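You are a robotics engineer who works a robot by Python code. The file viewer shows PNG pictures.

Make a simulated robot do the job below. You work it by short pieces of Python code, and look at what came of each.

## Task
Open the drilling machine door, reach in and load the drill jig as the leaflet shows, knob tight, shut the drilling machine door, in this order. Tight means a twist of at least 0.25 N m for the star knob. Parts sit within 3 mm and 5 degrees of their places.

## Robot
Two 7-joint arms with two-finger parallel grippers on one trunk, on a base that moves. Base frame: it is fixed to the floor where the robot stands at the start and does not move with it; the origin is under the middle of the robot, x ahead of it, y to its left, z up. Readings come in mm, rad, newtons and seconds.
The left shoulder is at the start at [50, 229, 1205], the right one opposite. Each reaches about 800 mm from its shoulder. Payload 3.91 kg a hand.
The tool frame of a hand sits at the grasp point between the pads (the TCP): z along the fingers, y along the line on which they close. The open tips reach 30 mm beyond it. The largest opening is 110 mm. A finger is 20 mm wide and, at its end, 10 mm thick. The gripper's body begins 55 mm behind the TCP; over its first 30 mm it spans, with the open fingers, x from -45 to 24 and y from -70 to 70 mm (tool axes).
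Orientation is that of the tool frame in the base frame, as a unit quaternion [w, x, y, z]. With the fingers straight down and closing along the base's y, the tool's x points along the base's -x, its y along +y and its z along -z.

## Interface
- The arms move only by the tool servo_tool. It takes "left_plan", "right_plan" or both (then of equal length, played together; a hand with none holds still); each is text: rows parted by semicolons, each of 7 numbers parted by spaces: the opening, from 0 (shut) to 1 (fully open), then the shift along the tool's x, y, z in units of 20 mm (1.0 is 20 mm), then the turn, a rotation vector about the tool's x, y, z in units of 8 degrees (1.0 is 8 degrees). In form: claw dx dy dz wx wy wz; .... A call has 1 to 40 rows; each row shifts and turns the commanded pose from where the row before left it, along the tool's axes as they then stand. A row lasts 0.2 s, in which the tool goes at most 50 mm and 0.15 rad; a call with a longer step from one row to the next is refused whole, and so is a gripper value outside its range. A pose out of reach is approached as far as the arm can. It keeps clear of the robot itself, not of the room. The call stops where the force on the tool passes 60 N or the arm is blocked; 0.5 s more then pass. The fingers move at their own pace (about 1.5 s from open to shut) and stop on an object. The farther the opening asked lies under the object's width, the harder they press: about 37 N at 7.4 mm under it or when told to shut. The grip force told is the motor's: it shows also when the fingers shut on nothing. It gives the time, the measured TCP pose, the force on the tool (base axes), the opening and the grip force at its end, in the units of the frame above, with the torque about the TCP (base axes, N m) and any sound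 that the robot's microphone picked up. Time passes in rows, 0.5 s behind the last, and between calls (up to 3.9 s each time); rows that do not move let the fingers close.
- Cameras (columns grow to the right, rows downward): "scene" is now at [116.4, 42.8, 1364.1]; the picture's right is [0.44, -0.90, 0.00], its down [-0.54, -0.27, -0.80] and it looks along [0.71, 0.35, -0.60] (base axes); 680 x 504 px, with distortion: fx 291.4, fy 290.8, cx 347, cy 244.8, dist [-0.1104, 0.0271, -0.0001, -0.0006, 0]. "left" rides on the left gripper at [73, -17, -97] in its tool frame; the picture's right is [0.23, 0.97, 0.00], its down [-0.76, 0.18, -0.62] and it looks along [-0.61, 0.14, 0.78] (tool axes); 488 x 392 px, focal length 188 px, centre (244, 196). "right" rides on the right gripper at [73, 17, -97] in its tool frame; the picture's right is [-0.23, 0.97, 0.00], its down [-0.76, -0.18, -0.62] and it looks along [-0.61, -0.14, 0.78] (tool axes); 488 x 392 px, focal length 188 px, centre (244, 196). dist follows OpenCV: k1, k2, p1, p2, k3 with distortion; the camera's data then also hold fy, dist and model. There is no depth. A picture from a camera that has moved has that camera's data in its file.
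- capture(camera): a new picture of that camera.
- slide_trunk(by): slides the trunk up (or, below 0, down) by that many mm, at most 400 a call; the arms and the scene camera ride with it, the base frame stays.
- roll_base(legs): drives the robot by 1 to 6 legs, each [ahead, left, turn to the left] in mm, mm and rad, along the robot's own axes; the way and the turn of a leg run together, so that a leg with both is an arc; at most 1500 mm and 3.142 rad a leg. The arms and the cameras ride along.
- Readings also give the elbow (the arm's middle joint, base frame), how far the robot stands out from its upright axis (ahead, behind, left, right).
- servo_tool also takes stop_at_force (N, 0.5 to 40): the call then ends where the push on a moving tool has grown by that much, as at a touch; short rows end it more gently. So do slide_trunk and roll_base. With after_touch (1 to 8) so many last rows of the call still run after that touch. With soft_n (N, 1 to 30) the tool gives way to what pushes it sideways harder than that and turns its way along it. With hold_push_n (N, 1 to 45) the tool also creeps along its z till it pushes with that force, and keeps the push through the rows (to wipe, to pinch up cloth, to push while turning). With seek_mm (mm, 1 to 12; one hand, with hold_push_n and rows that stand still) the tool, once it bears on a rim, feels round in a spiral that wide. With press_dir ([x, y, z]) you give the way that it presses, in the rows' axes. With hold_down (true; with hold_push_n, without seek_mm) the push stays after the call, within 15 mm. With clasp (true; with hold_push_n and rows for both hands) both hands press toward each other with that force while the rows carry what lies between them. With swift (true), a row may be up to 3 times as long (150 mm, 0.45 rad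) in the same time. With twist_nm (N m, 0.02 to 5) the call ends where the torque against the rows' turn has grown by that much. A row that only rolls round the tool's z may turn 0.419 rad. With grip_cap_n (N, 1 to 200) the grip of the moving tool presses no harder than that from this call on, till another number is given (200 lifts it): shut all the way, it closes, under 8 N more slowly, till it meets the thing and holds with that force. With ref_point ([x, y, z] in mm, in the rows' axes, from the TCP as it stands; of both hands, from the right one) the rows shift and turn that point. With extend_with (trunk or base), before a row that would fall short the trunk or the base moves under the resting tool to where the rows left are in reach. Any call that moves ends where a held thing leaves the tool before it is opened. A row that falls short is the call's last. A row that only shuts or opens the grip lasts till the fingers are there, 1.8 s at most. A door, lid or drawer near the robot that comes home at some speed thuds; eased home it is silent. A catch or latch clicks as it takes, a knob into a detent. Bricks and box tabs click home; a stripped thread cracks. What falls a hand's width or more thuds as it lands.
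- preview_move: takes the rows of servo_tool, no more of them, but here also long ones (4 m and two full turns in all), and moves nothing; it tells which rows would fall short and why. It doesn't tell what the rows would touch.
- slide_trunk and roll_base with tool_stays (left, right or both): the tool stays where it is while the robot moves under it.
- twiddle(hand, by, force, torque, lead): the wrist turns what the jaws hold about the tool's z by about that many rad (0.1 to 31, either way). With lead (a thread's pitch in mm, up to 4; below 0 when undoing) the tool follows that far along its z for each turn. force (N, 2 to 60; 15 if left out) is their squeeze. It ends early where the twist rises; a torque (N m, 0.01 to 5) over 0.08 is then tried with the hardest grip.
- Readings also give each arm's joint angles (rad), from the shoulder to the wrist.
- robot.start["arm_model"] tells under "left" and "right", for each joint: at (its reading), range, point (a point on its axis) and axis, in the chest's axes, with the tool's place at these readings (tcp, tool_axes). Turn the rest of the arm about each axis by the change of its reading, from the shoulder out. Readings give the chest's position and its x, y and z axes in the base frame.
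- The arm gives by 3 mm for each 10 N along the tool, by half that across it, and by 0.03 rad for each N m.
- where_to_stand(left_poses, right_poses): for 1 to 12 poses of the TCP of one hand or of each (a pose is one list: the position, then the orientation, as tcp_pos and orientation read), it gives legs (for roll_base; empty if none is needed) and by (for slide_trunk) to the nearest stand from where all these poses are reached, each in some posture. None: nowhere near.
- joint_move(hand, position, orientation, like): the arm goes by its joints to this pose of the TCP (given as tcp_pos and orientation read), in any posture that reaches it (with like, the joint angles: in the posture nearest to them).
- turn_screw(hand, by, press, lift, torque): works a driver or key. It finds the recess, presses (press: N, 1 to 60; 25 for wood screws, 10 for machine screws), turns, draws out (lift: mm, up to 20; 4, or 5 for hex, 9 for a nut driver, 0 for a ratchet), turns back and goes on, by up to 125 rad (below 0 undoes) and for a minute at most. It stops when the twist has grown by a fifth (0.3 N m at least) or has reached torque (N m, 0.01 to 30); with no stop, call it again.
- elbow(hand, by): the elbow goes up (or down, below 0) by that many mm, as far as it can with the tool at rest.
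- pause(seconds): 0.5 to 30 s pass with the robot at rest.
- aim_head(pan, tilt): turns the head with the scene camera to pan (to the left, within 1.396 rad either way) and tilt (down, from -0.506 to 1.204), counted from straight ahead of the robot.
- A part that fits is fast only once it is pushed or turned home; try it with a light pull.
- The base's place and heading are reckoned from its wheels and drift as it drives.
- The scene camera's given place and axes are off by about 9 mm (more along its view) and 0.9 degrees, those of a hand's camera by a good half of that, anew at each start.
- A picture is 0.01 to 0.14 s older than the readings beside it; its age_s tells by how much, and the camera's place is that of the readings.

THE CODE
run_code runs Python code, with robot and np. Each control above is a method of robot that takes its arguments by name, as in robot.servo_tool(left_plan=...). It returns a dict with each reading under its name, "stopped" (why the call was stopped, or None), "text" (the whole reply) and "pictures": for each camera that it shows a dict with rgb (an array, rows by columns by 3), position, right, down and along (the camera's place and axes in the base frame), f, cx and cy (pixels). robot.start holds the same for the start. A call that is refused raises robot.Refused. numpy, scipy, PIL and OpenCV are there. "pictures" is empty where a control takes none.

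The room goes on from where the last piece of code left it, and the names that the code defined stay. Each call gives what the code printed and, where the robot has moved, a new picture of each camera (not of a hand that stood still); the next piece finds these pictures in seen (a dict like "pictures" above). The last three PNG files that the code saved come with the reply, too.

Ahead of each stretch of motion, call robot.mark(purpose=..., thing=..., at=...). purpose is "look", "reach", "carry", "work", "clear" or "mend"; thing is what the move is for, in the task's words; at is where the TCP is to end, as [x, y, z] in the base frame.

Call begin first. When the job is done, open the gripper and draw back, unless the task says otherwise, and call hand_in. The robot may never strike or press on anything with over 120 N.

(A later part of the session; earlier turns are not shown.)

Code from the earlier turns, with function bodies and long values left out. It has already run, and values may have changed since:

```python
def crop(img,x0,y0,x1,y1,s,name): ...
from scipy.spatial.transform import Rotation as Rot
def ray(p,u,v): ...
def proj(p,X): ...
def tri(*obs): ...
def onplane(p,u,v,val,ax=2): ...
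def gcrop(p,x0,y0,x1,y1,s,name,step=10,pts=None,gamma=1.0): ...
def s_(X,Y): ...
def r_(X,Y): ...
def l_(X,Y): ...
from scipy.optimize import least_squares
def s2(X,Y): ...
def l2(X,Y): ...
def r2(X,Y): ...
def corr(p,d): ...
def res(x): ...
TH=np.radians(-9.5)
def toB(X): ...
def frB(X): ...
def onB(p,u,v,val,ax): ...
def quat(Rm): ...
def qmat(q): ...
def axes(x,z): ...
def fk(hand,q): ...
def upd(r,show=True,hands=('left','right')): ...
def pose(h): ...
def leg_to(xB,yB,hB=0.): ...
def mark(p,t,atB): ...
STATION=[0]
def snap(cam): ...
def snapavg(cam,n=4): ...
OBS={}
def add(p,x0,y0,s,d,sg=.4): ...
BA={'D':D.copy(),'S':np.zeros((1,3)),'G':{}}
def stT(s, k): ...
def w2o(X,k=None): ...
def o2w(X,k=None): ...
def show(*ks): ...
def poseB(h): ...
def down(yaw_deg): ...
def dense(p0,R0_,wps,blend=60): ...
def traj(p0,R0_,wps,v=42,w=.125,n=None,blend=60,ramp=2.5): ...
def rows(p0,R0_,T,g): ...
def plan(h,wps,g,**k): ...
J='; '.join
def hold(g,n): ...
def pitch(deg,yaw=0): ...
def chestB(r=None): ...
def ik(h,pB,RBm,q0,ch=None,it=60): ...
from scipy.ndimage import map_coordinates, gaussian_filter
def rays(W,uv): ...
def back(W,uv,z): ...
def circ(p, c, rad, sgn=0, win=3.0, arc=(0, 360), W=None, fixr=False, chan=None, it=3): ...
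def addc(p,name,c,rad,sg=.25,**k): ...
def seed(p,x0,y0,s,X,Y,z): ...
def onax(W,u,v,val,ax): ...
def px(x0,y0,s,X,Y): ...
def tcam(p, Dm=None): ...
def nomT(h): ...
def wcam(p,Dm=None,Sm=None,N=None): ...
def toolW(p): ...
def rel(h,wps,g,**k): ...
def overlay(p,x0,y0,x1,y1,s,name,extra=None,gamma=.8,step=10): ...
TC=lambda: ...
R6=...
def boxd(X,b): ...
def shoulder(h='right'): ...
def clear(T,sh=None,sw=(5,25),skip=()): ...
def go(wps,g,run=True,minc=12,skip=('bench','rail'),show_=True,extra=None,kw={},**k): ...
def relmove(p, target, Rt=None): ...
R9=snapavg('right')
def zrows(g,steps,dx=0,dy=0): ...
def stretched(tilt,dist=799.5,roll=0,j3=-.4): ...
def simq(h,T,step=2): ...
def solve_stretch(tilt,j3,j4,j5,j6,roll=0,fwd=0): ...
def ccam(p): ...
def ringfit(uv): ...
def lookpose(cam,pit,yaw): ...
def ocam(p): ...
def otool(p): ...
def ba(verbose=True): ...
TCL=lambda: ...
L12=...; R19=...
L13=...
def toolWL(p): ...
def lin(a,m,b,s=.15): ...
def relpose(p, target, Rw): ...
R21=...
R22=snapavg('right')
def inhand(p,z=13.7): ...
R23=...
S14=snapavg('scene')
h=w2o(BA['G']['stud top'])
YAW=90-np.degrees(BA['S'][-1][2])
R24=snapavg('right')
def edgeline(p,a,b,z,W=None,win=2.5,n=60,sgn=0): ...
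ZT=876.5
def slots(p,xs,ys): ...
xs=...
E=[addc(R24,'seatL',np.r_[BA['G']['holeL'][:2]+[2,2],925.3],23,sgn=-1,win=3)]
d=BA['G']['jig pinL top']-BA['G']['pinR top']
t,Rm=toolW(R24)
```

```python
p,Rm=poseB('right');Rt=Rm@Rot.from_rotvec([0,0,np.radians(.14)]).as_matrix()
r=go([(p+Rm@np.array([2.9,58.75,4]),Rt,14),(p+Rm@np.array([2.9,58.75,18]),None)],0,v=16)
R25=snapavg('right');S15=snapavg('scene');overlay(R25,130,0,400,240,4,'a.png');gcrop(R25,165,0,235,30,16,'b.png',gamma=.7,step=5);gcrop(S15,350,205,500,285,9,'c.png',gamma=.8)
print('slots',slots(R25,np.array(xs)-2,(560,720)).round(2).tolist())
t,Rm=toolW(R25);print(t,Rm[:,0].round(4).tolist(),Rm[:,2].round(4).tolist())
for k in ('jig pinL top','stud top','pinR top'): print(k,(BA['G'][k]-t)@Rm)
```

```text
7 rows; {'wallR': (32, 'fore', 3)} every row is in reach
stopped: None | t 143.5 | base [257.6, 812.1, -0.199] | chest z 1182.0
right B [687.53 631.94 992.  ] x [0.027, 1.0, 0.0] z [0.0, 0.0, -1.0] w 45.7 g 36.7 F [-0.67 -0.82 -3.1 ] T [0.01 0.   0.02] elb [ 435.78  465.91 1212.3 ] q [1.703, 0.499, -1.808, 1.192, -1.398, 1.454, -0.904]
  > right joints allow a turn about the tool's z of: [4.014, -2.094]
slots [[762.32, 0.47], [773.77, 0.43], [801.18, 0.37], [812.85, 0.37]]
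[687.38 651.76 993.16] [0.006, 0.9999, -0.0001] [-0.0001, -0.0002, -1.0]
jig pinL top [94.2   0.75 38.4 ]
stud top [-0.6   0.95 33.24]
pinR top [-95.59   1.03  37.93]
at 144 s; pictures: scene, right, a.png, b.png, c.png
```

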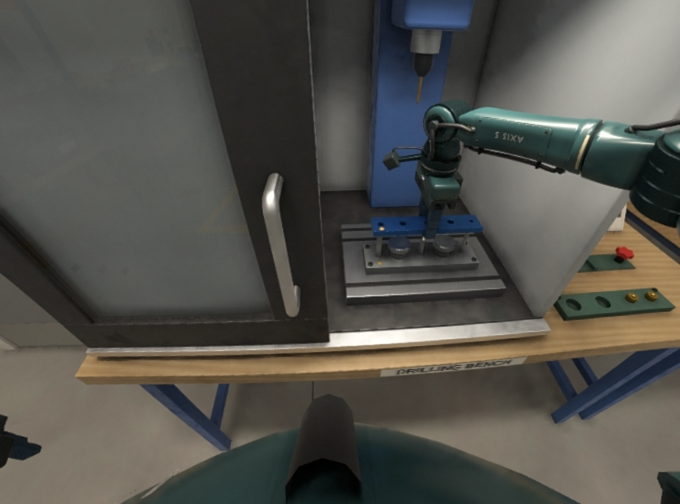

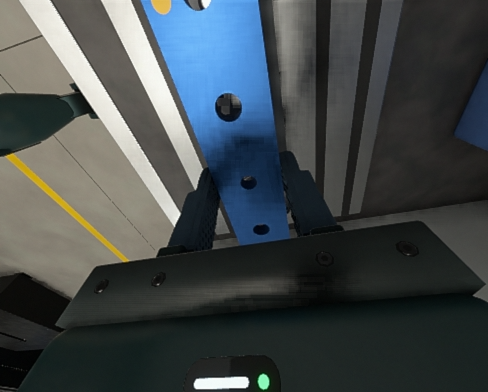

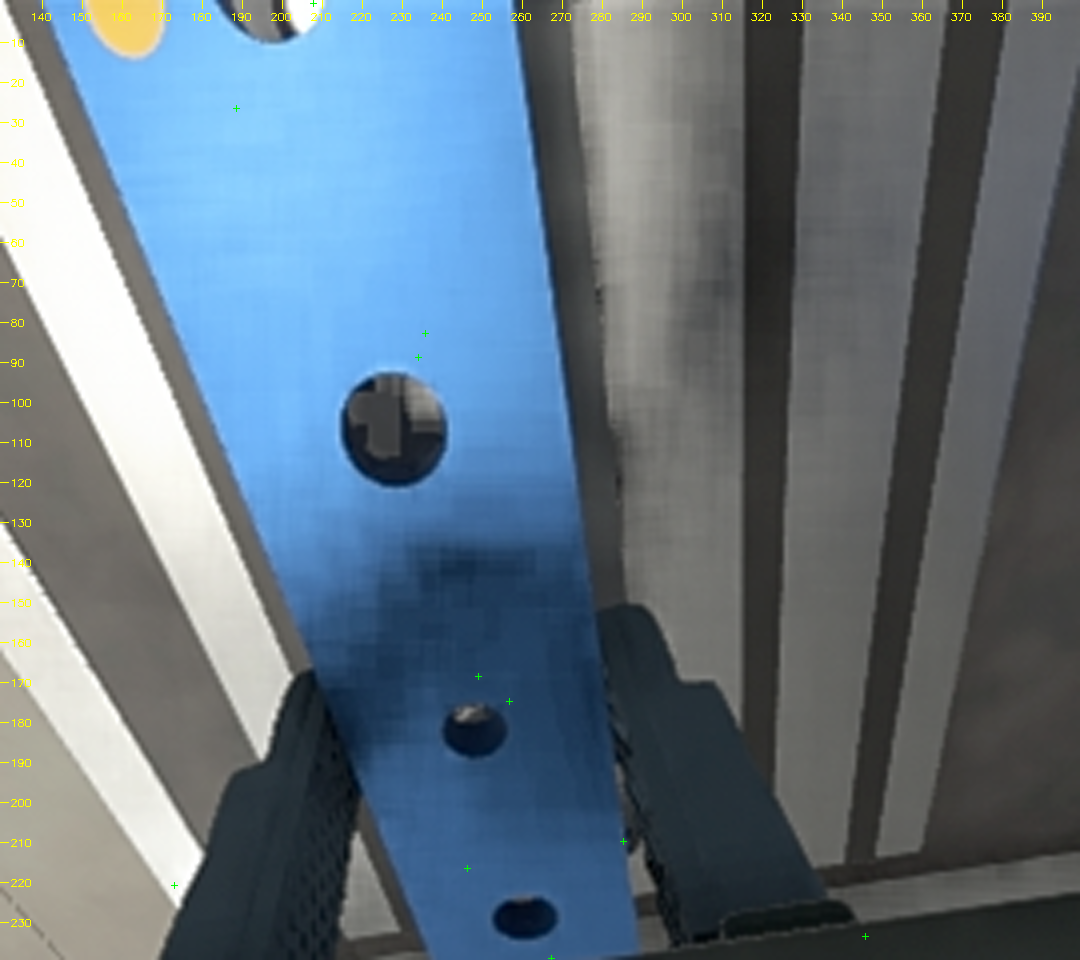

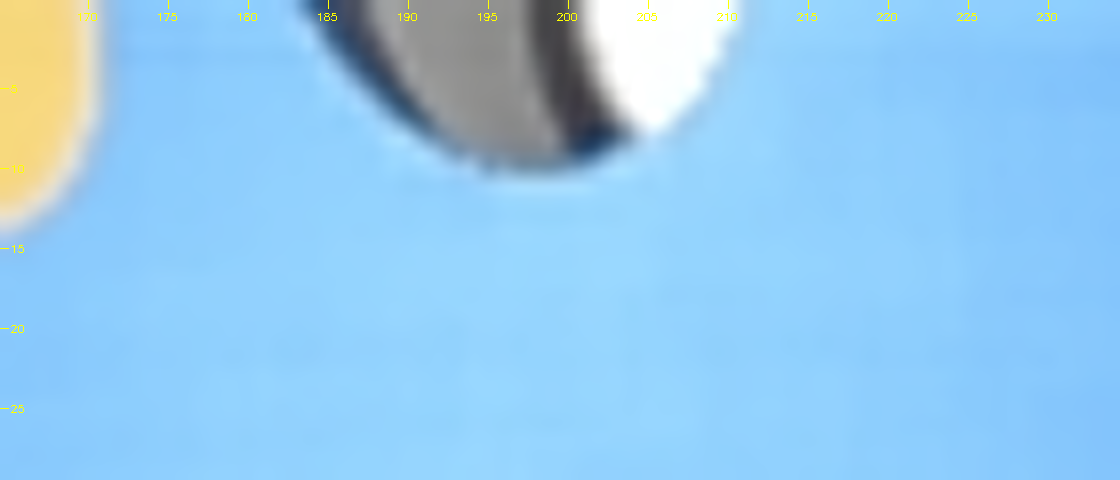

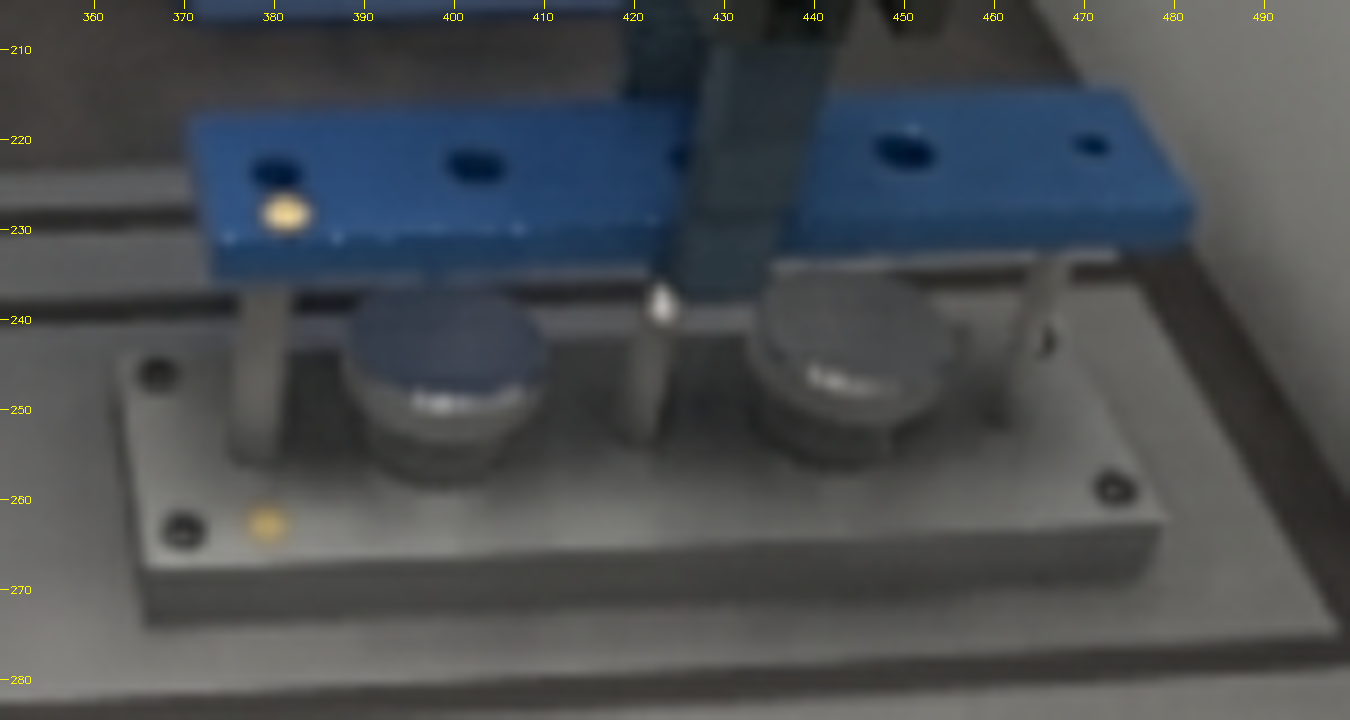

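```python
c9,r9,e,_=circ(R9,BA['G']['jig pinL top'],3.8,sgn=-1,win=1.5);print(c9,r9,e)
uv=[px(165,0,16,*a) for a in [(594,20),(598,60),(606,95),(622,122)]]
X=back(TC(),uv,38.4);print(X)
for cx_ in (93.7,94.2,94.7):
    print(cx_,(X[:,1]+np.sqrt(np.maximum(0,r9**2-(X[:,0]-cx_)**2))).round(2))
c1,rad,e,E=circ(R25,[94.7,0,13.7],6.3,W=TC(),win=2,sgn=1,arc=(130,230),fixr=True);print('left hole',c1,rad,e)
print(inhand(R25))
# table's right end as a check along the plate
def endline(p,xr):
    W=wcam(p);a,b=proj(W,[[xr[0],500,ZT],[xr[1],500,ZT]]);img=p['rgb'].astype(float).mean(2);out=[]
    for x in np.linspace(*xr,8):
        ys=np.arange(485,520,.1);uv=proj(W,np.c_[0*ys+x,ys,0*ys+ZT]);pr=map_coordinates(img,[uv[:,1],uv[:,0]],order=3);g=pr[20:]-pr[:-20];out.append(ys[10:-10][g.argmax()])
    return np.median(out)
print([round(endline(q,(776,796)),2) for q in (R6,R9,R24,R25)])
```

```text
[688.48 745.75 954.75] 3.5652271260061736 0.0656135842132679
[[94.78 -2.28 38.4 ]
 [93.93 -2.48 38.4 ]
 [93.15 -2.51 38.4 ]
 [92.47 -2.24 38.4 ]]
93.7 [1.12 1.08 1.01 1.1 ]
94.2 [1.24 1.08 0.89 0.87]
94.7 [1.29 1.   0.7  0.54]
left hole [94.63 -0.26 13.7 ] 6.299981613651821 0.03166534073903815
  hole [49.79 -0.02 13.7 ] 7.2 0.05
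  hole [-0.14  0.09 13.7 ] 5.64 0.07
  hole [-50.26   0.21  13.7 ] 7.0 0.09
[[ 49.79  -0.02  13.7 ]
 [ -0.14   0.09  13.7 ]
 [-50.26   0.21  13.7 ]]
[np.float64(488.2), np.float64(503.25), np.float64(488.6), np.float64(494.15)]
at 144 s; pictures: none, as the robot has not moved
```

```python
z0=poseB('right')[0][2]
r=upd(robot.servo_tool(right_plan=J(zrows(0,[1.5,2,2.5]+[3]*4+[4]*5+[2]*4,dx=-.5,dy=1.25)),stop_at_force=9),hands=['right'])
print('went down',z0-poseB('right')[0][2])
R26=snapavg('right');S16=snapavg('scene');gcrop(S16,350,205,500,285,9,'c.png',gamma=.8);print(toolW(R26)[0])
```

```text
stopped: stopped in row 16 (right hand): the force on the tool changed by as much as was asked; the commanded pose now lies on the row's line, as far along as the tool got | t 147.4 | base [257.6, 812.1, -0.199] | chest z 1181.9
right B [689.85 630.81 951.9 ] x [0.03, 1.0, 0.002] z [0.001, 0.002, -1.0] w 45.7 g 36.8 F [-0.74 -1.64 -2.3 ] T [ 0.06 -0.02 -0.04] elb [ 438.65  471.77 1194.6 ] q [1.632, 0.489, -1.824, 1.173, -1.431, 1.386, -0.908]
  > right joints allow a turn about the tool's z of: [4.014, -2.094]
  > stopped in row 16 (right hand): the force on the tool changed by as much as was asked; the commanded pose now lies on the row's line, as far along as the tool got
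went down 40.10000000000002
[688.3  652.07 950.38]
at 147 s; pictures: scene, right, c.png
```

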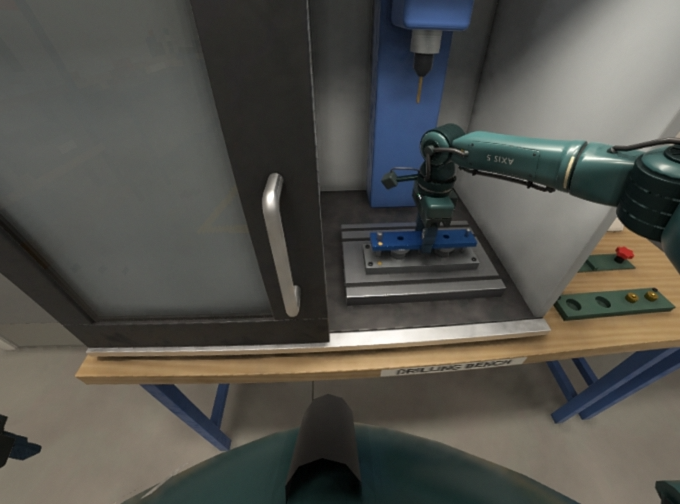

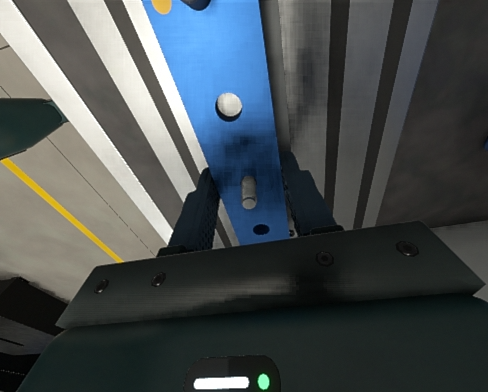

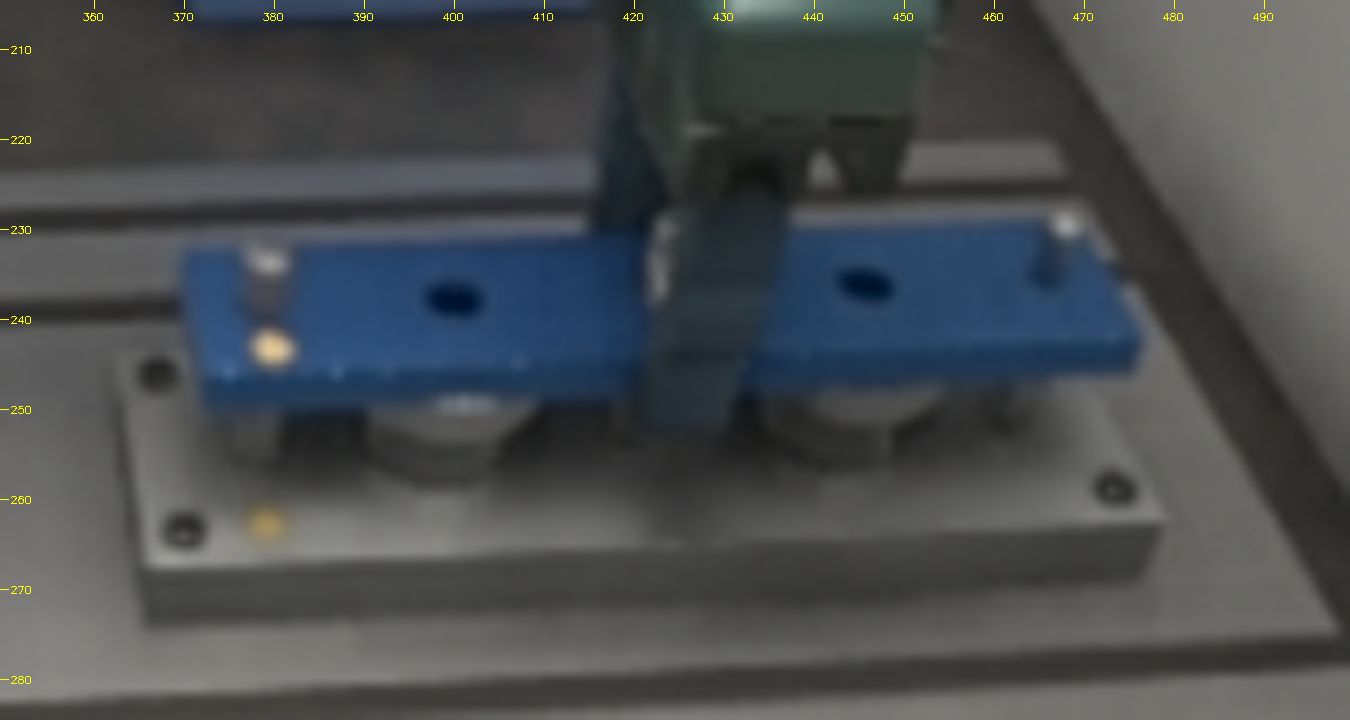

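```python
p,Rm=poseB('right');PLATE_T=toolW(R26)[0]
mark('clear','blue plate of the drill jig',[405,540,1010])
T=traj(p,Rm,[(p+[0,0,80],None,40),((425,625,1025),None,60),((405,520,1010),None)])
rp=hold(.56,1)+rows(p,Rm,T,.56);t=robot.preview_move(right_plan=J(rp))['text'];cl=clear(T,skip=('rail',));print(cl,t)
if t.startswith('every') and all(v[0]>15 for v in cl.values()):
    r=upd(robot.servo_tool(right_plan=J(rp)),hands=['right'])
    S17=snapavg('scene');gcrop(S17,350,205,500,285,9,'c.png',gamma=.8)
    kb=w2o(BA['G']['knob']);print(kb);mark('reach','star knob',kb+[0,0,12])
    r=upd(robot.roll_base(legs=[leg_to(112,375,np.radians(-1.25))]),hands=['right']);STATION[0]=9
    print(toB(r['robot x, y, heading'][:2]+[0]),np.degrees(r['robot x, y, heading'][2]-TH))
    S18=snapavg('scene');R27=snapavg('right');overlay(S18,330,200,530,350,6,'a.png');overlay(R27,240,0,488,240,4,'b.png')
```

```text
{'wallR': (32, 'fore', 2)} every row is in reach
stopped: None | t 150.9 | base [257.6, 812.1, -0.199] | chest z 1183.3
right B [ 404.24  519.85 1009.5 ] x [0.03, 1.0, 0.002] z [0.001, 0.002, -1.0] w 61.8 g 0.1 F [-0.16  0.38  1.  ] T [-0.01  0.01  0.01] elb [ 198.15  300.32 1193.2 ] q [1.864, 1.48, -1.81, 2.393, -1.511, 1.587, -0.663]
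  > right joints allow a turn about the tool's z of: [3.665, -2.269]
[699.9   30.77 838.46]
stopped: None | t 155.7 | base [176.2, 347.7, -0.186] | chest z 1183.2
right B [ 402.72   58.77 1008.8 ] x [0.018, 1.0, 0.003] z [-0.0, 0.003, -1.0] w 61.8 g 0.1 F [0.26 0.25 1.2 ] T [-0.02 -0.01 -0.02] elb [ 199.9  -165.17 1195.2 ] q [1.866, 1.48, -1.81, 2.393, -1.511, 1.587, -0.661]
[116.4  372.01   0.  ] -1.1570149894333113
at 156 s; pictures: scene, right, left, c.png, a.png, b.png
```

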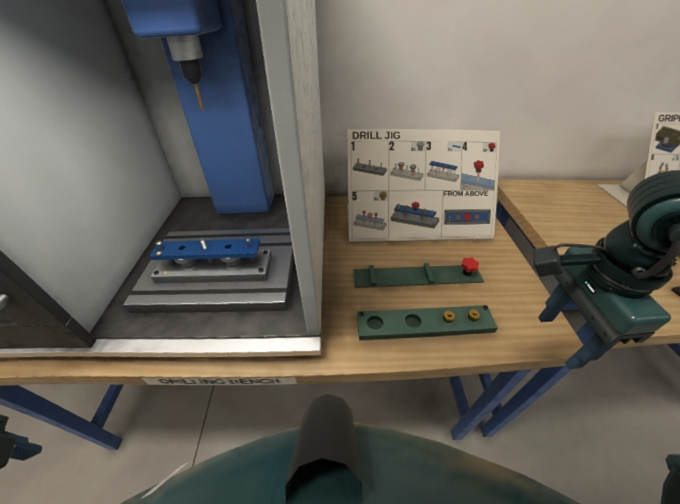

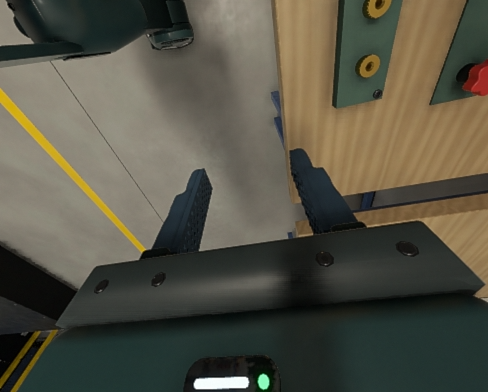

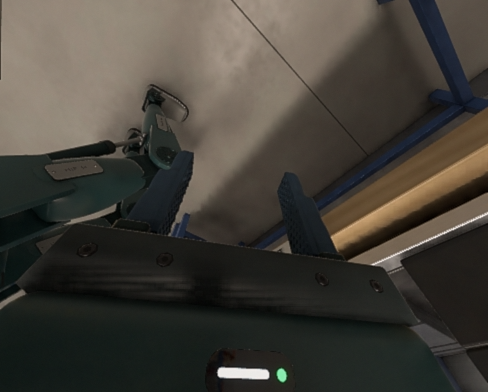

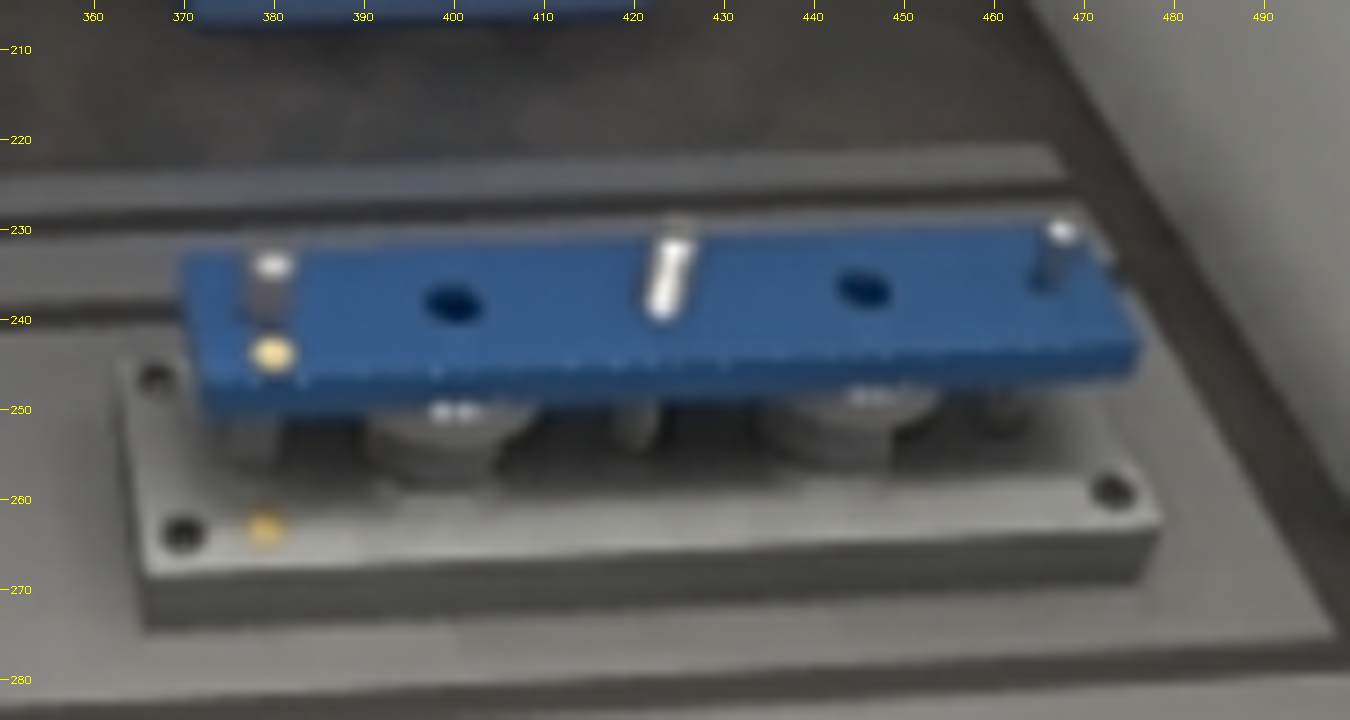

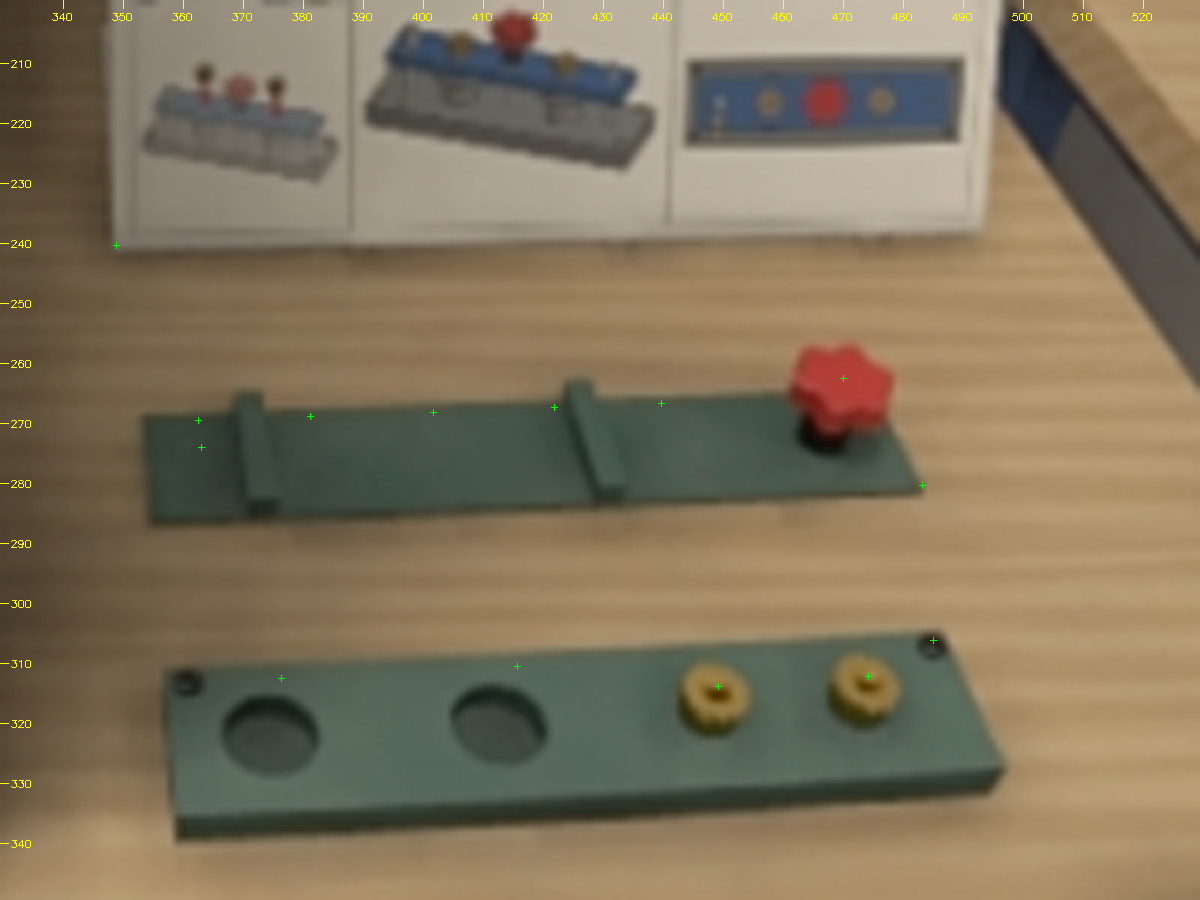

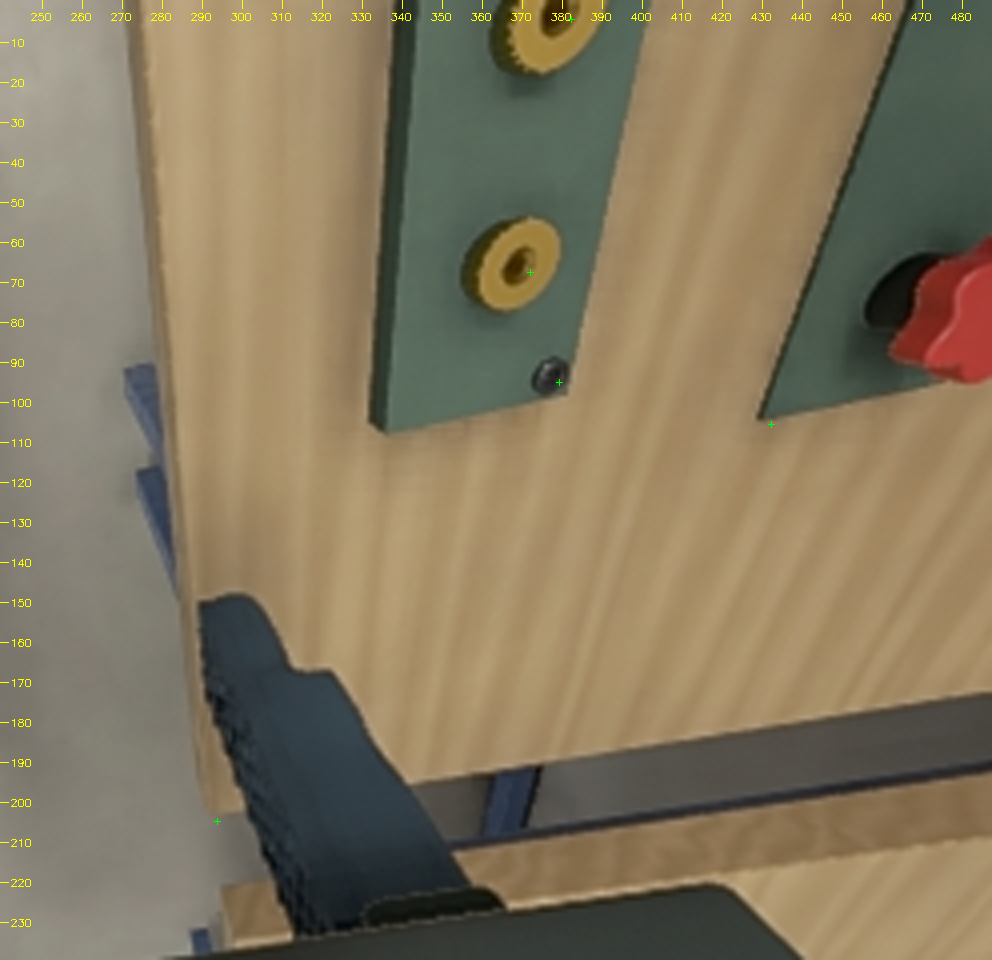

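```python
from scipy.optimize import minimize
addc(R27,'bushR',seed(R27,240,0,4,518,264,831),11,sgn=-1,win=2)
add(R27,240,0,4,{'tray screw':(551,375),'tray2 corner':(759,419)},.4)
add(S18,330,200,6,{'knob':(842,381),'tray screw':(933,645),'bushL':(717,693),'bushR':(867,685),'leaf BL':(113,248)},.5)
ba();show('knob')
def starpts(x,z,n=120):
    a=np.linspace(0,2*np.pi,n,endpoint=False);r=x[3]+x[4]*np.cos(6*(a-x[2]))+x[5]*np.cos(12*(a-x[2]));return np.c_[x[0]+r*np.cos(a),x[1]+r*np.sin(a),0*a+z]
def starfit(p,c,z,W=None,phi=None,shape=(19,1.8,-.3)):
    W=W or wcam(p);img=np.sqrt(p['rgb'].astype(float)/255)
    def score(x,im):
        uv=proj(W,starpts(x,z));tn=np.roll(uv,-1,0)-np.roll(uv,1,0);nn=np.c_[tn[:,1],-tn[:,0]];nn/=np.linalg.norm(nn,axis=1)[:,None]
        nn*=np.sign(((uv-uv.mean(0))*nn).sum(1))[:,None]
        a,b=uv-.7*nn,uv+.7*nn;red=lambda q:map_coordinates(im,[q[:,1],q[:,0]],order=1)
        return -np.sqrt(np.maximum(red(a)-red(b),0)+1e-3).mean()
    ch=img[...,0]-.5*img[...,1];best=None
    for ph in ([phi] if phi is not None else np.radians([0,15,30,45])):
        x=np.r_[c[0],c[1],ph,shape]
        for s in (1.5,.5):
            im=gaussian_filter(ch,s);so=minimize(lambda d:score(x+d*[1,1,.05,.7,.4,.2],im),np.zeros(6),method='Powell',options=dict(xtol=1e-2,ftol=1e-5));x=x+so.x*[1,1,.05,.7,.4,.2]
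        if x[4]<0: x[4]*=-1;x[2]+=np.pi/6
        if best is None or so.fun<best[0]: best=(so.fun,x)
    x=best[1];x[2]=x[2]%(np.pi/3);return x,proj(W,starpts(x,z))
x,uv=starfit(R19,BA['G']['knob'],838.5);print(x,np.degrees(x[2]))
gcrop(R19,360,150,420,205,14,'a.png',pts=uv[::2],step=5)
```

```text
bushR 60 [567.97  94.9  831.  ] r 11.16 err 0.11 72
cost 106.4 n 850 F [ 9.62  1.02 29.59] D [[-2.14, -1.29, 2.89, -0.16, -0.12, -0.05], [4.21, -2.54, -0.33, -0.13, 0.14, -0.0]] S [6.44 5.54 1.34]
  outlier stud top 42 [-1.02  0.65]
knob             [710.98  52.01 838.54] odo [696.76  32.78 838.54] sd [1.54 1.1  1.39]
[712.52  50.17   0.51  18.75   1.8    0.05] 28.942981668705087
at 156 s; pictures: a.png
```

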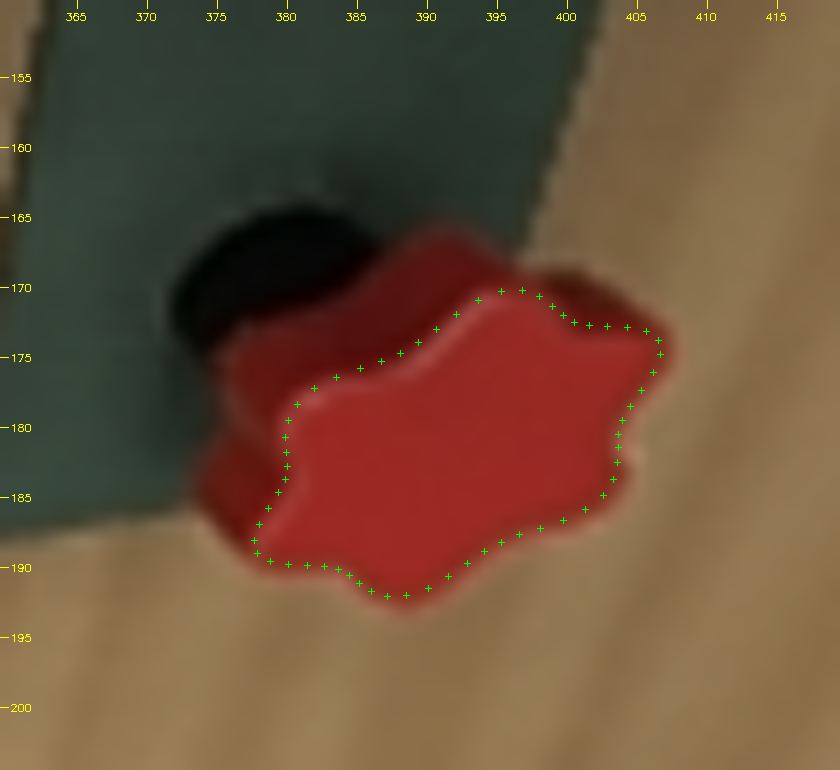

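```python
kb=w2o(BA['G']['knob']+[.7,-.9,0]);YAW=90-np.degrees(BA['S'][-1][2])
mark('reach','star knob',kb+[0,0,12])
r=go([(kb+[-15,0,110],down(YAW-.6),50),(kb+[0,0,50],None)],.52,v=38)
R28=snapavg('right')
x,uv=starfit(R28,BA['G']['knob'],838.5);print(x,np.degrees(x[2]))
gcrop(R28,210,110,290,190,12,'a.png',pts=uv[::2],step=5)
```

```text
12 rows; {'leaflet': (66, 'hand', 11)} every row is in reach
stopped: None | t 158.4 | base [176.1, 347.5, -0.186] | chest z 1183.3
right B [698.4  31.4 889.1] x [0.034, 0.999, 0.0] z [0.0, 0.0, -1.0] w 56.5 g 0.1 F [-0.41 -0.58 -0.1 ] T [-0.03 -0.   -0.03] elb [ 409.34  -28.02 1155.  ] q [1.484, 0.639, -1.799, 0.946, -1.463, 1.302, -1.257]
  > right joints allow a turn about the tool's z of: [4.189, -1.745]
[711.46  52.08   0.53  20.63   1.87   0.02] 30.249157281023248
at 158 s; pictures: scene, right, a.png
```

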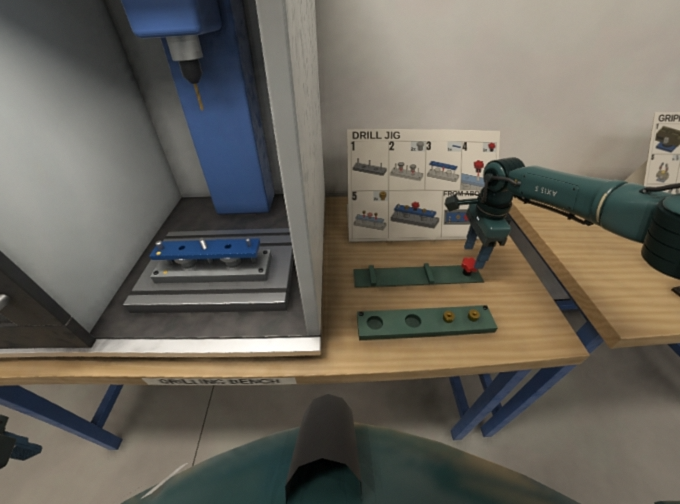

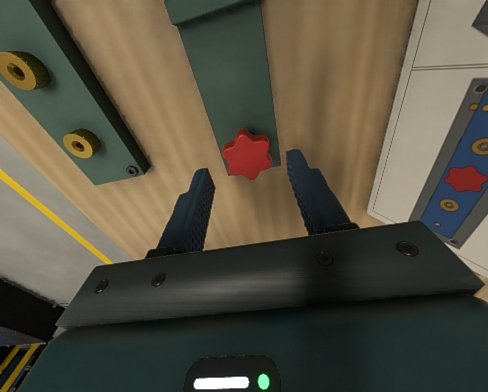

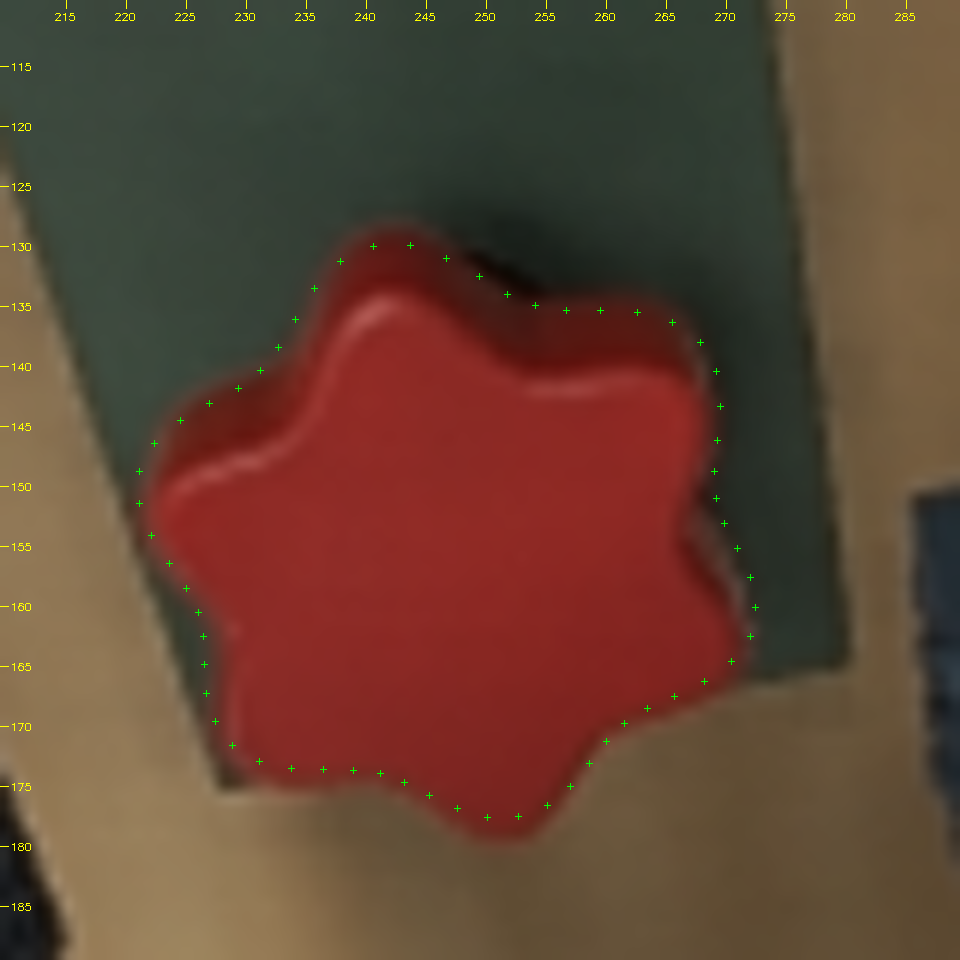

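```python
tips=back(wcam(R28),[px(210,110,12,*a) for a in [(387,290),(684,375),(751,668),(512,852),(238,778),(143,515)]],838.5)
cc=tips.mean(0);print(cc,np.linalg.norm(tips-cc,axis=1),np.degrees(np.arctan2(*(tips-cc)[:,1::-1].T))%60)
OBS['knob'][R28['i']]=(*proj(wcam(R28),cc)[0],.3)
OBS['knob'][R19['i']]=(*proj(wcam(R19),[712.5,50.2,838.5])[0],.35)
for i in OBS['knob']:
    if i not in (R28['i'],R19['i']): OBS['knob'][i]=(*OBS['knob'][i][:2],.9)
addc(R28,'bushR',BA['G']['bushR'],11,sgn=-1,win=2.5);addc(R28,'bushL',BA['G']['bushL'],11,sgn=-1,win=2.5)
add(R28,210,110,12,{'tray2 corner':(218,793)},.4)
ba();show('knob','tray2 corner','bushR')
t,Rm=toolW(R28);print((BA['G']['knob']-t)@Rm,Rm[:,0],Rm[:,2].round(4).tolist())
c1,rad,e,E=circ(R27,np.r_[BA['G']['knob'][:2],803],10,sgn=1,win=3,arc=(100,260));print('hub',c1,rad,e)
c1,rad,e,E=circ(R19,np.r_[BA['G']['knob'][:2],803],10,sgn=1,win=3,arc=(60,210));print('hub',c1,rad,e)
```

```text
[710.8   49.29 838.5 ] [22.34 22.28 22.76 22.83 22.38 22.45] [27.93 32.75 30.83 28.72 30.49 30.96]
bushR 61 [571.08  91.86 831.48] r 11.1 err 0.09 72
bushL 61 [571.53 146.93 831.47] r 11.07 err 0.09 54
cost 106.7 n 864 F [ 9.62  1.01 29.62] D [[-2.1, -1.31, 2.96, -0.16, -0.13, -0.04], [4.27, -2.57, -0.28, -0.13, 0.12, -0.0]] S [5.15 3.97 1.58]
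  outlier stud top 42 [-1.02  0.65]
knob             [711.05  51.51 840.04] odo [696.71  31.39 840.04] sd [1.11 1.   1.12]
tray2 corner     [681.06  17.62 803.17] odo [665.8   -1.66 803.17] sd [1.12 0.94 1.05]
bushR            [571.01  92.51 831.35] odo [557.86  76.24 831.35] sd [0.94 0.76 0.77]
[-0.35 -0.28 49.34] [ 0.  1. -0.] [-0.0001, -0.0001, -1.0]
hub [712.48  51.4  803.  ] 10.547584329597138 0.11642901447939558
hub [711.95  50.   803.  ] 10.577659198215052 0.1378683656228823
at 158 s; pictures: none, as the robot has not moved
```

```python
tg,Rt=relpose(R28,BA['G']['knob']+[.1,0,11],down(90.3))
mark('reach','star knob',tg)
r=go([(tg,Rt)],(.52,.46,.1,1),v=15,extra=hold(0,1))
R29=snapavg('right');gcrop(R29,205,130,295,220,11,'a.png',step=5);print(toolW(R29)[0])
```

```text
7 rows; {'leaflet': (65, 'hand', 0)} every row is in reach
stopped: None | t 160.8 | base [176.1, 347.5, -0.186] | chest z 1183.3
right B [695.95  30.89 850.4 ] x [0.021, 1.0, -0.002] z [-0.001, -0.002, -1.0] w 37.9 g 36.6 F [-0.02  0.1   0.6 ] T [-0.    0.02 -0.01] elb [ 415.17  -20.46 1136.5 ] q [1.408, 0.604, -1.798, 0.874, -1.466, 1.241, -1.299]
  > right joints allow a turn about the tool's z of: [4.363, -1.571]
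[711.4   50.07 850.61]
at 161 s; pictures: scene, right, a.png
```

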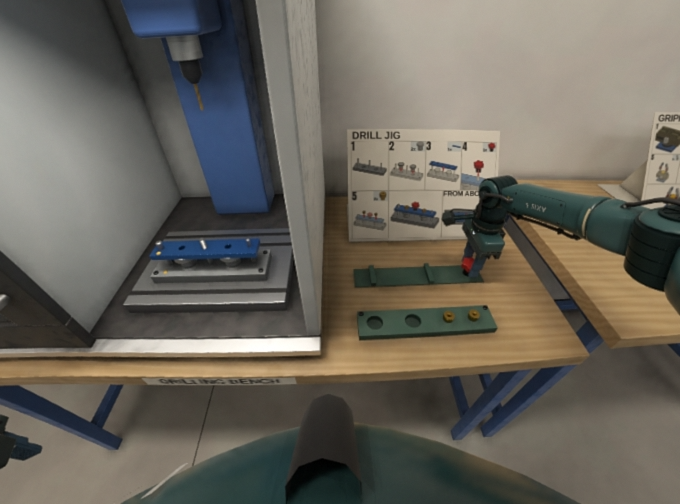

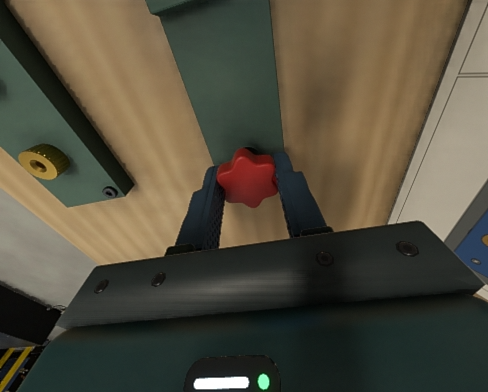

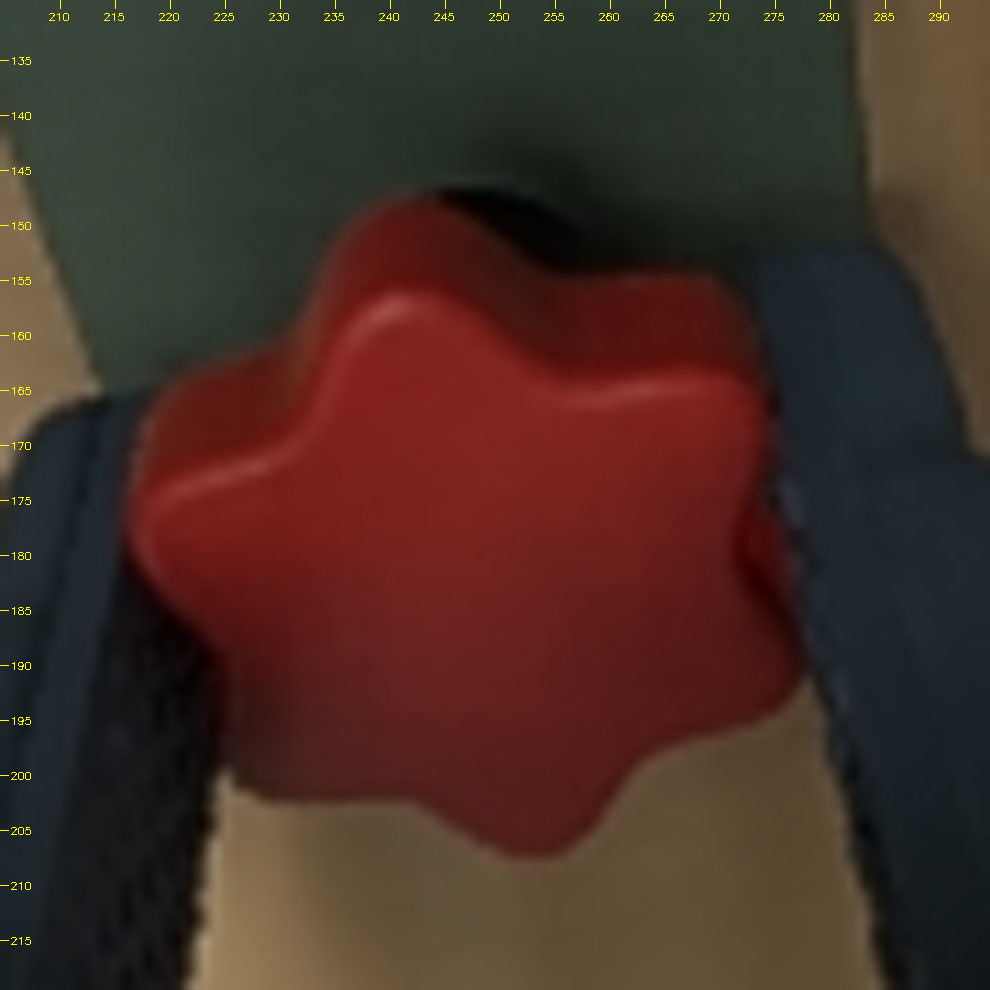

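```python
for z in (10,11,12):
    tips=back(TC(),[px(205,130,11,*a) for a in [(402,288),(535,859),(131,522),(806,672)]],z);print(z,(tips[0]+tips[1])/2,(tips[2]+tips[3])/2,np.linalg.norm(tips[0]-tips[1]),np.linalg.norm(tips[2]-tips[3]))
print('hub edge',back(TC(),[px(205,130,11,490,187)],47.6))
p,Rm=poseB('right');mark('carry','star knob',[688,630,1005])
r=go([(p+[0,0,110],None,70),((415,165,1060),None)],0,v=40)
if r and r['stopped'] is None and r['right_width']>36:
    r=upd(robot.roll_base(legs=[leg_to(110,845,np.radians(-1.5))]),hands=['right']);STATION[0]=10
    print(toB(r['robot x, y, heading'][:2]+[0]),np.degrees(r['robot x, y, heading'][2]-TH))
    R30=snapavg('right');S19=snapavg('scene');overlay(S19,335,215,535,315,7,'a.png');gcrop(R30,205,130,295,220,11,'b.png',step=5)
```

```text
10 [ 0.9  -0.07 10.  ] [ 1.18  0.13 10.  ] 43.418443689196906 43.19265420221864
11 [ 0.21 -0.21 11.  ] [ 0.49 -0.01 11.  ] 43.8338622338261 43.60591244048715
12 [-0.48 -0.35 12.  ] [-0.2  -0.14 12.  ] 44.24928077845531 44.01917067875564
hub edge [[10.78  3.72 47.6 ]]
13 rows; {'leaflet': (67, 'hand', 0)} every row is in reach
stopped: None | t 163.8 | base [176.1, 347.5, -0.186] | chest z 1183.7
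right B [ 417.27  165.74 1059.9 ] x [0.021, 1.0, 0.0] z [0.0, 0.0, -1.0] w 37.9 g 36.9 F [-0.13  0.18  0.4 ] T [ 0.    0.03 -0.02] elb [ 313.55 -116.04 1244.6 ] q [1.946, 1.047, -1.709, 2.363, -1.306, 1.573, -0.264]
  > right joints allow a turn about the tool's z of: [3.316, -2.793]
stopped: None | t 168.4 | base [244.2, 812.6, -0.187] | chest z 1184.6
right B [ 408.92  633.68 1060.3 ] x [0.026, 1.0, 0.0] z [0.0, 0.0, -1.0] w 37.9 g 36.9 F [ 0.18  0.13 -0.4 ] T [-0.01 -0.    0.  ] elb [ 306.11  349.52 1245.5 ] q [1.946, 1.047, -1.709, 2.363, -1.306, 1.571, -0.264]
[106.73 841.76   0.  ] -1.2143107689463937
at 168 s; pictures: scene, right, left, a.png, b.png
```

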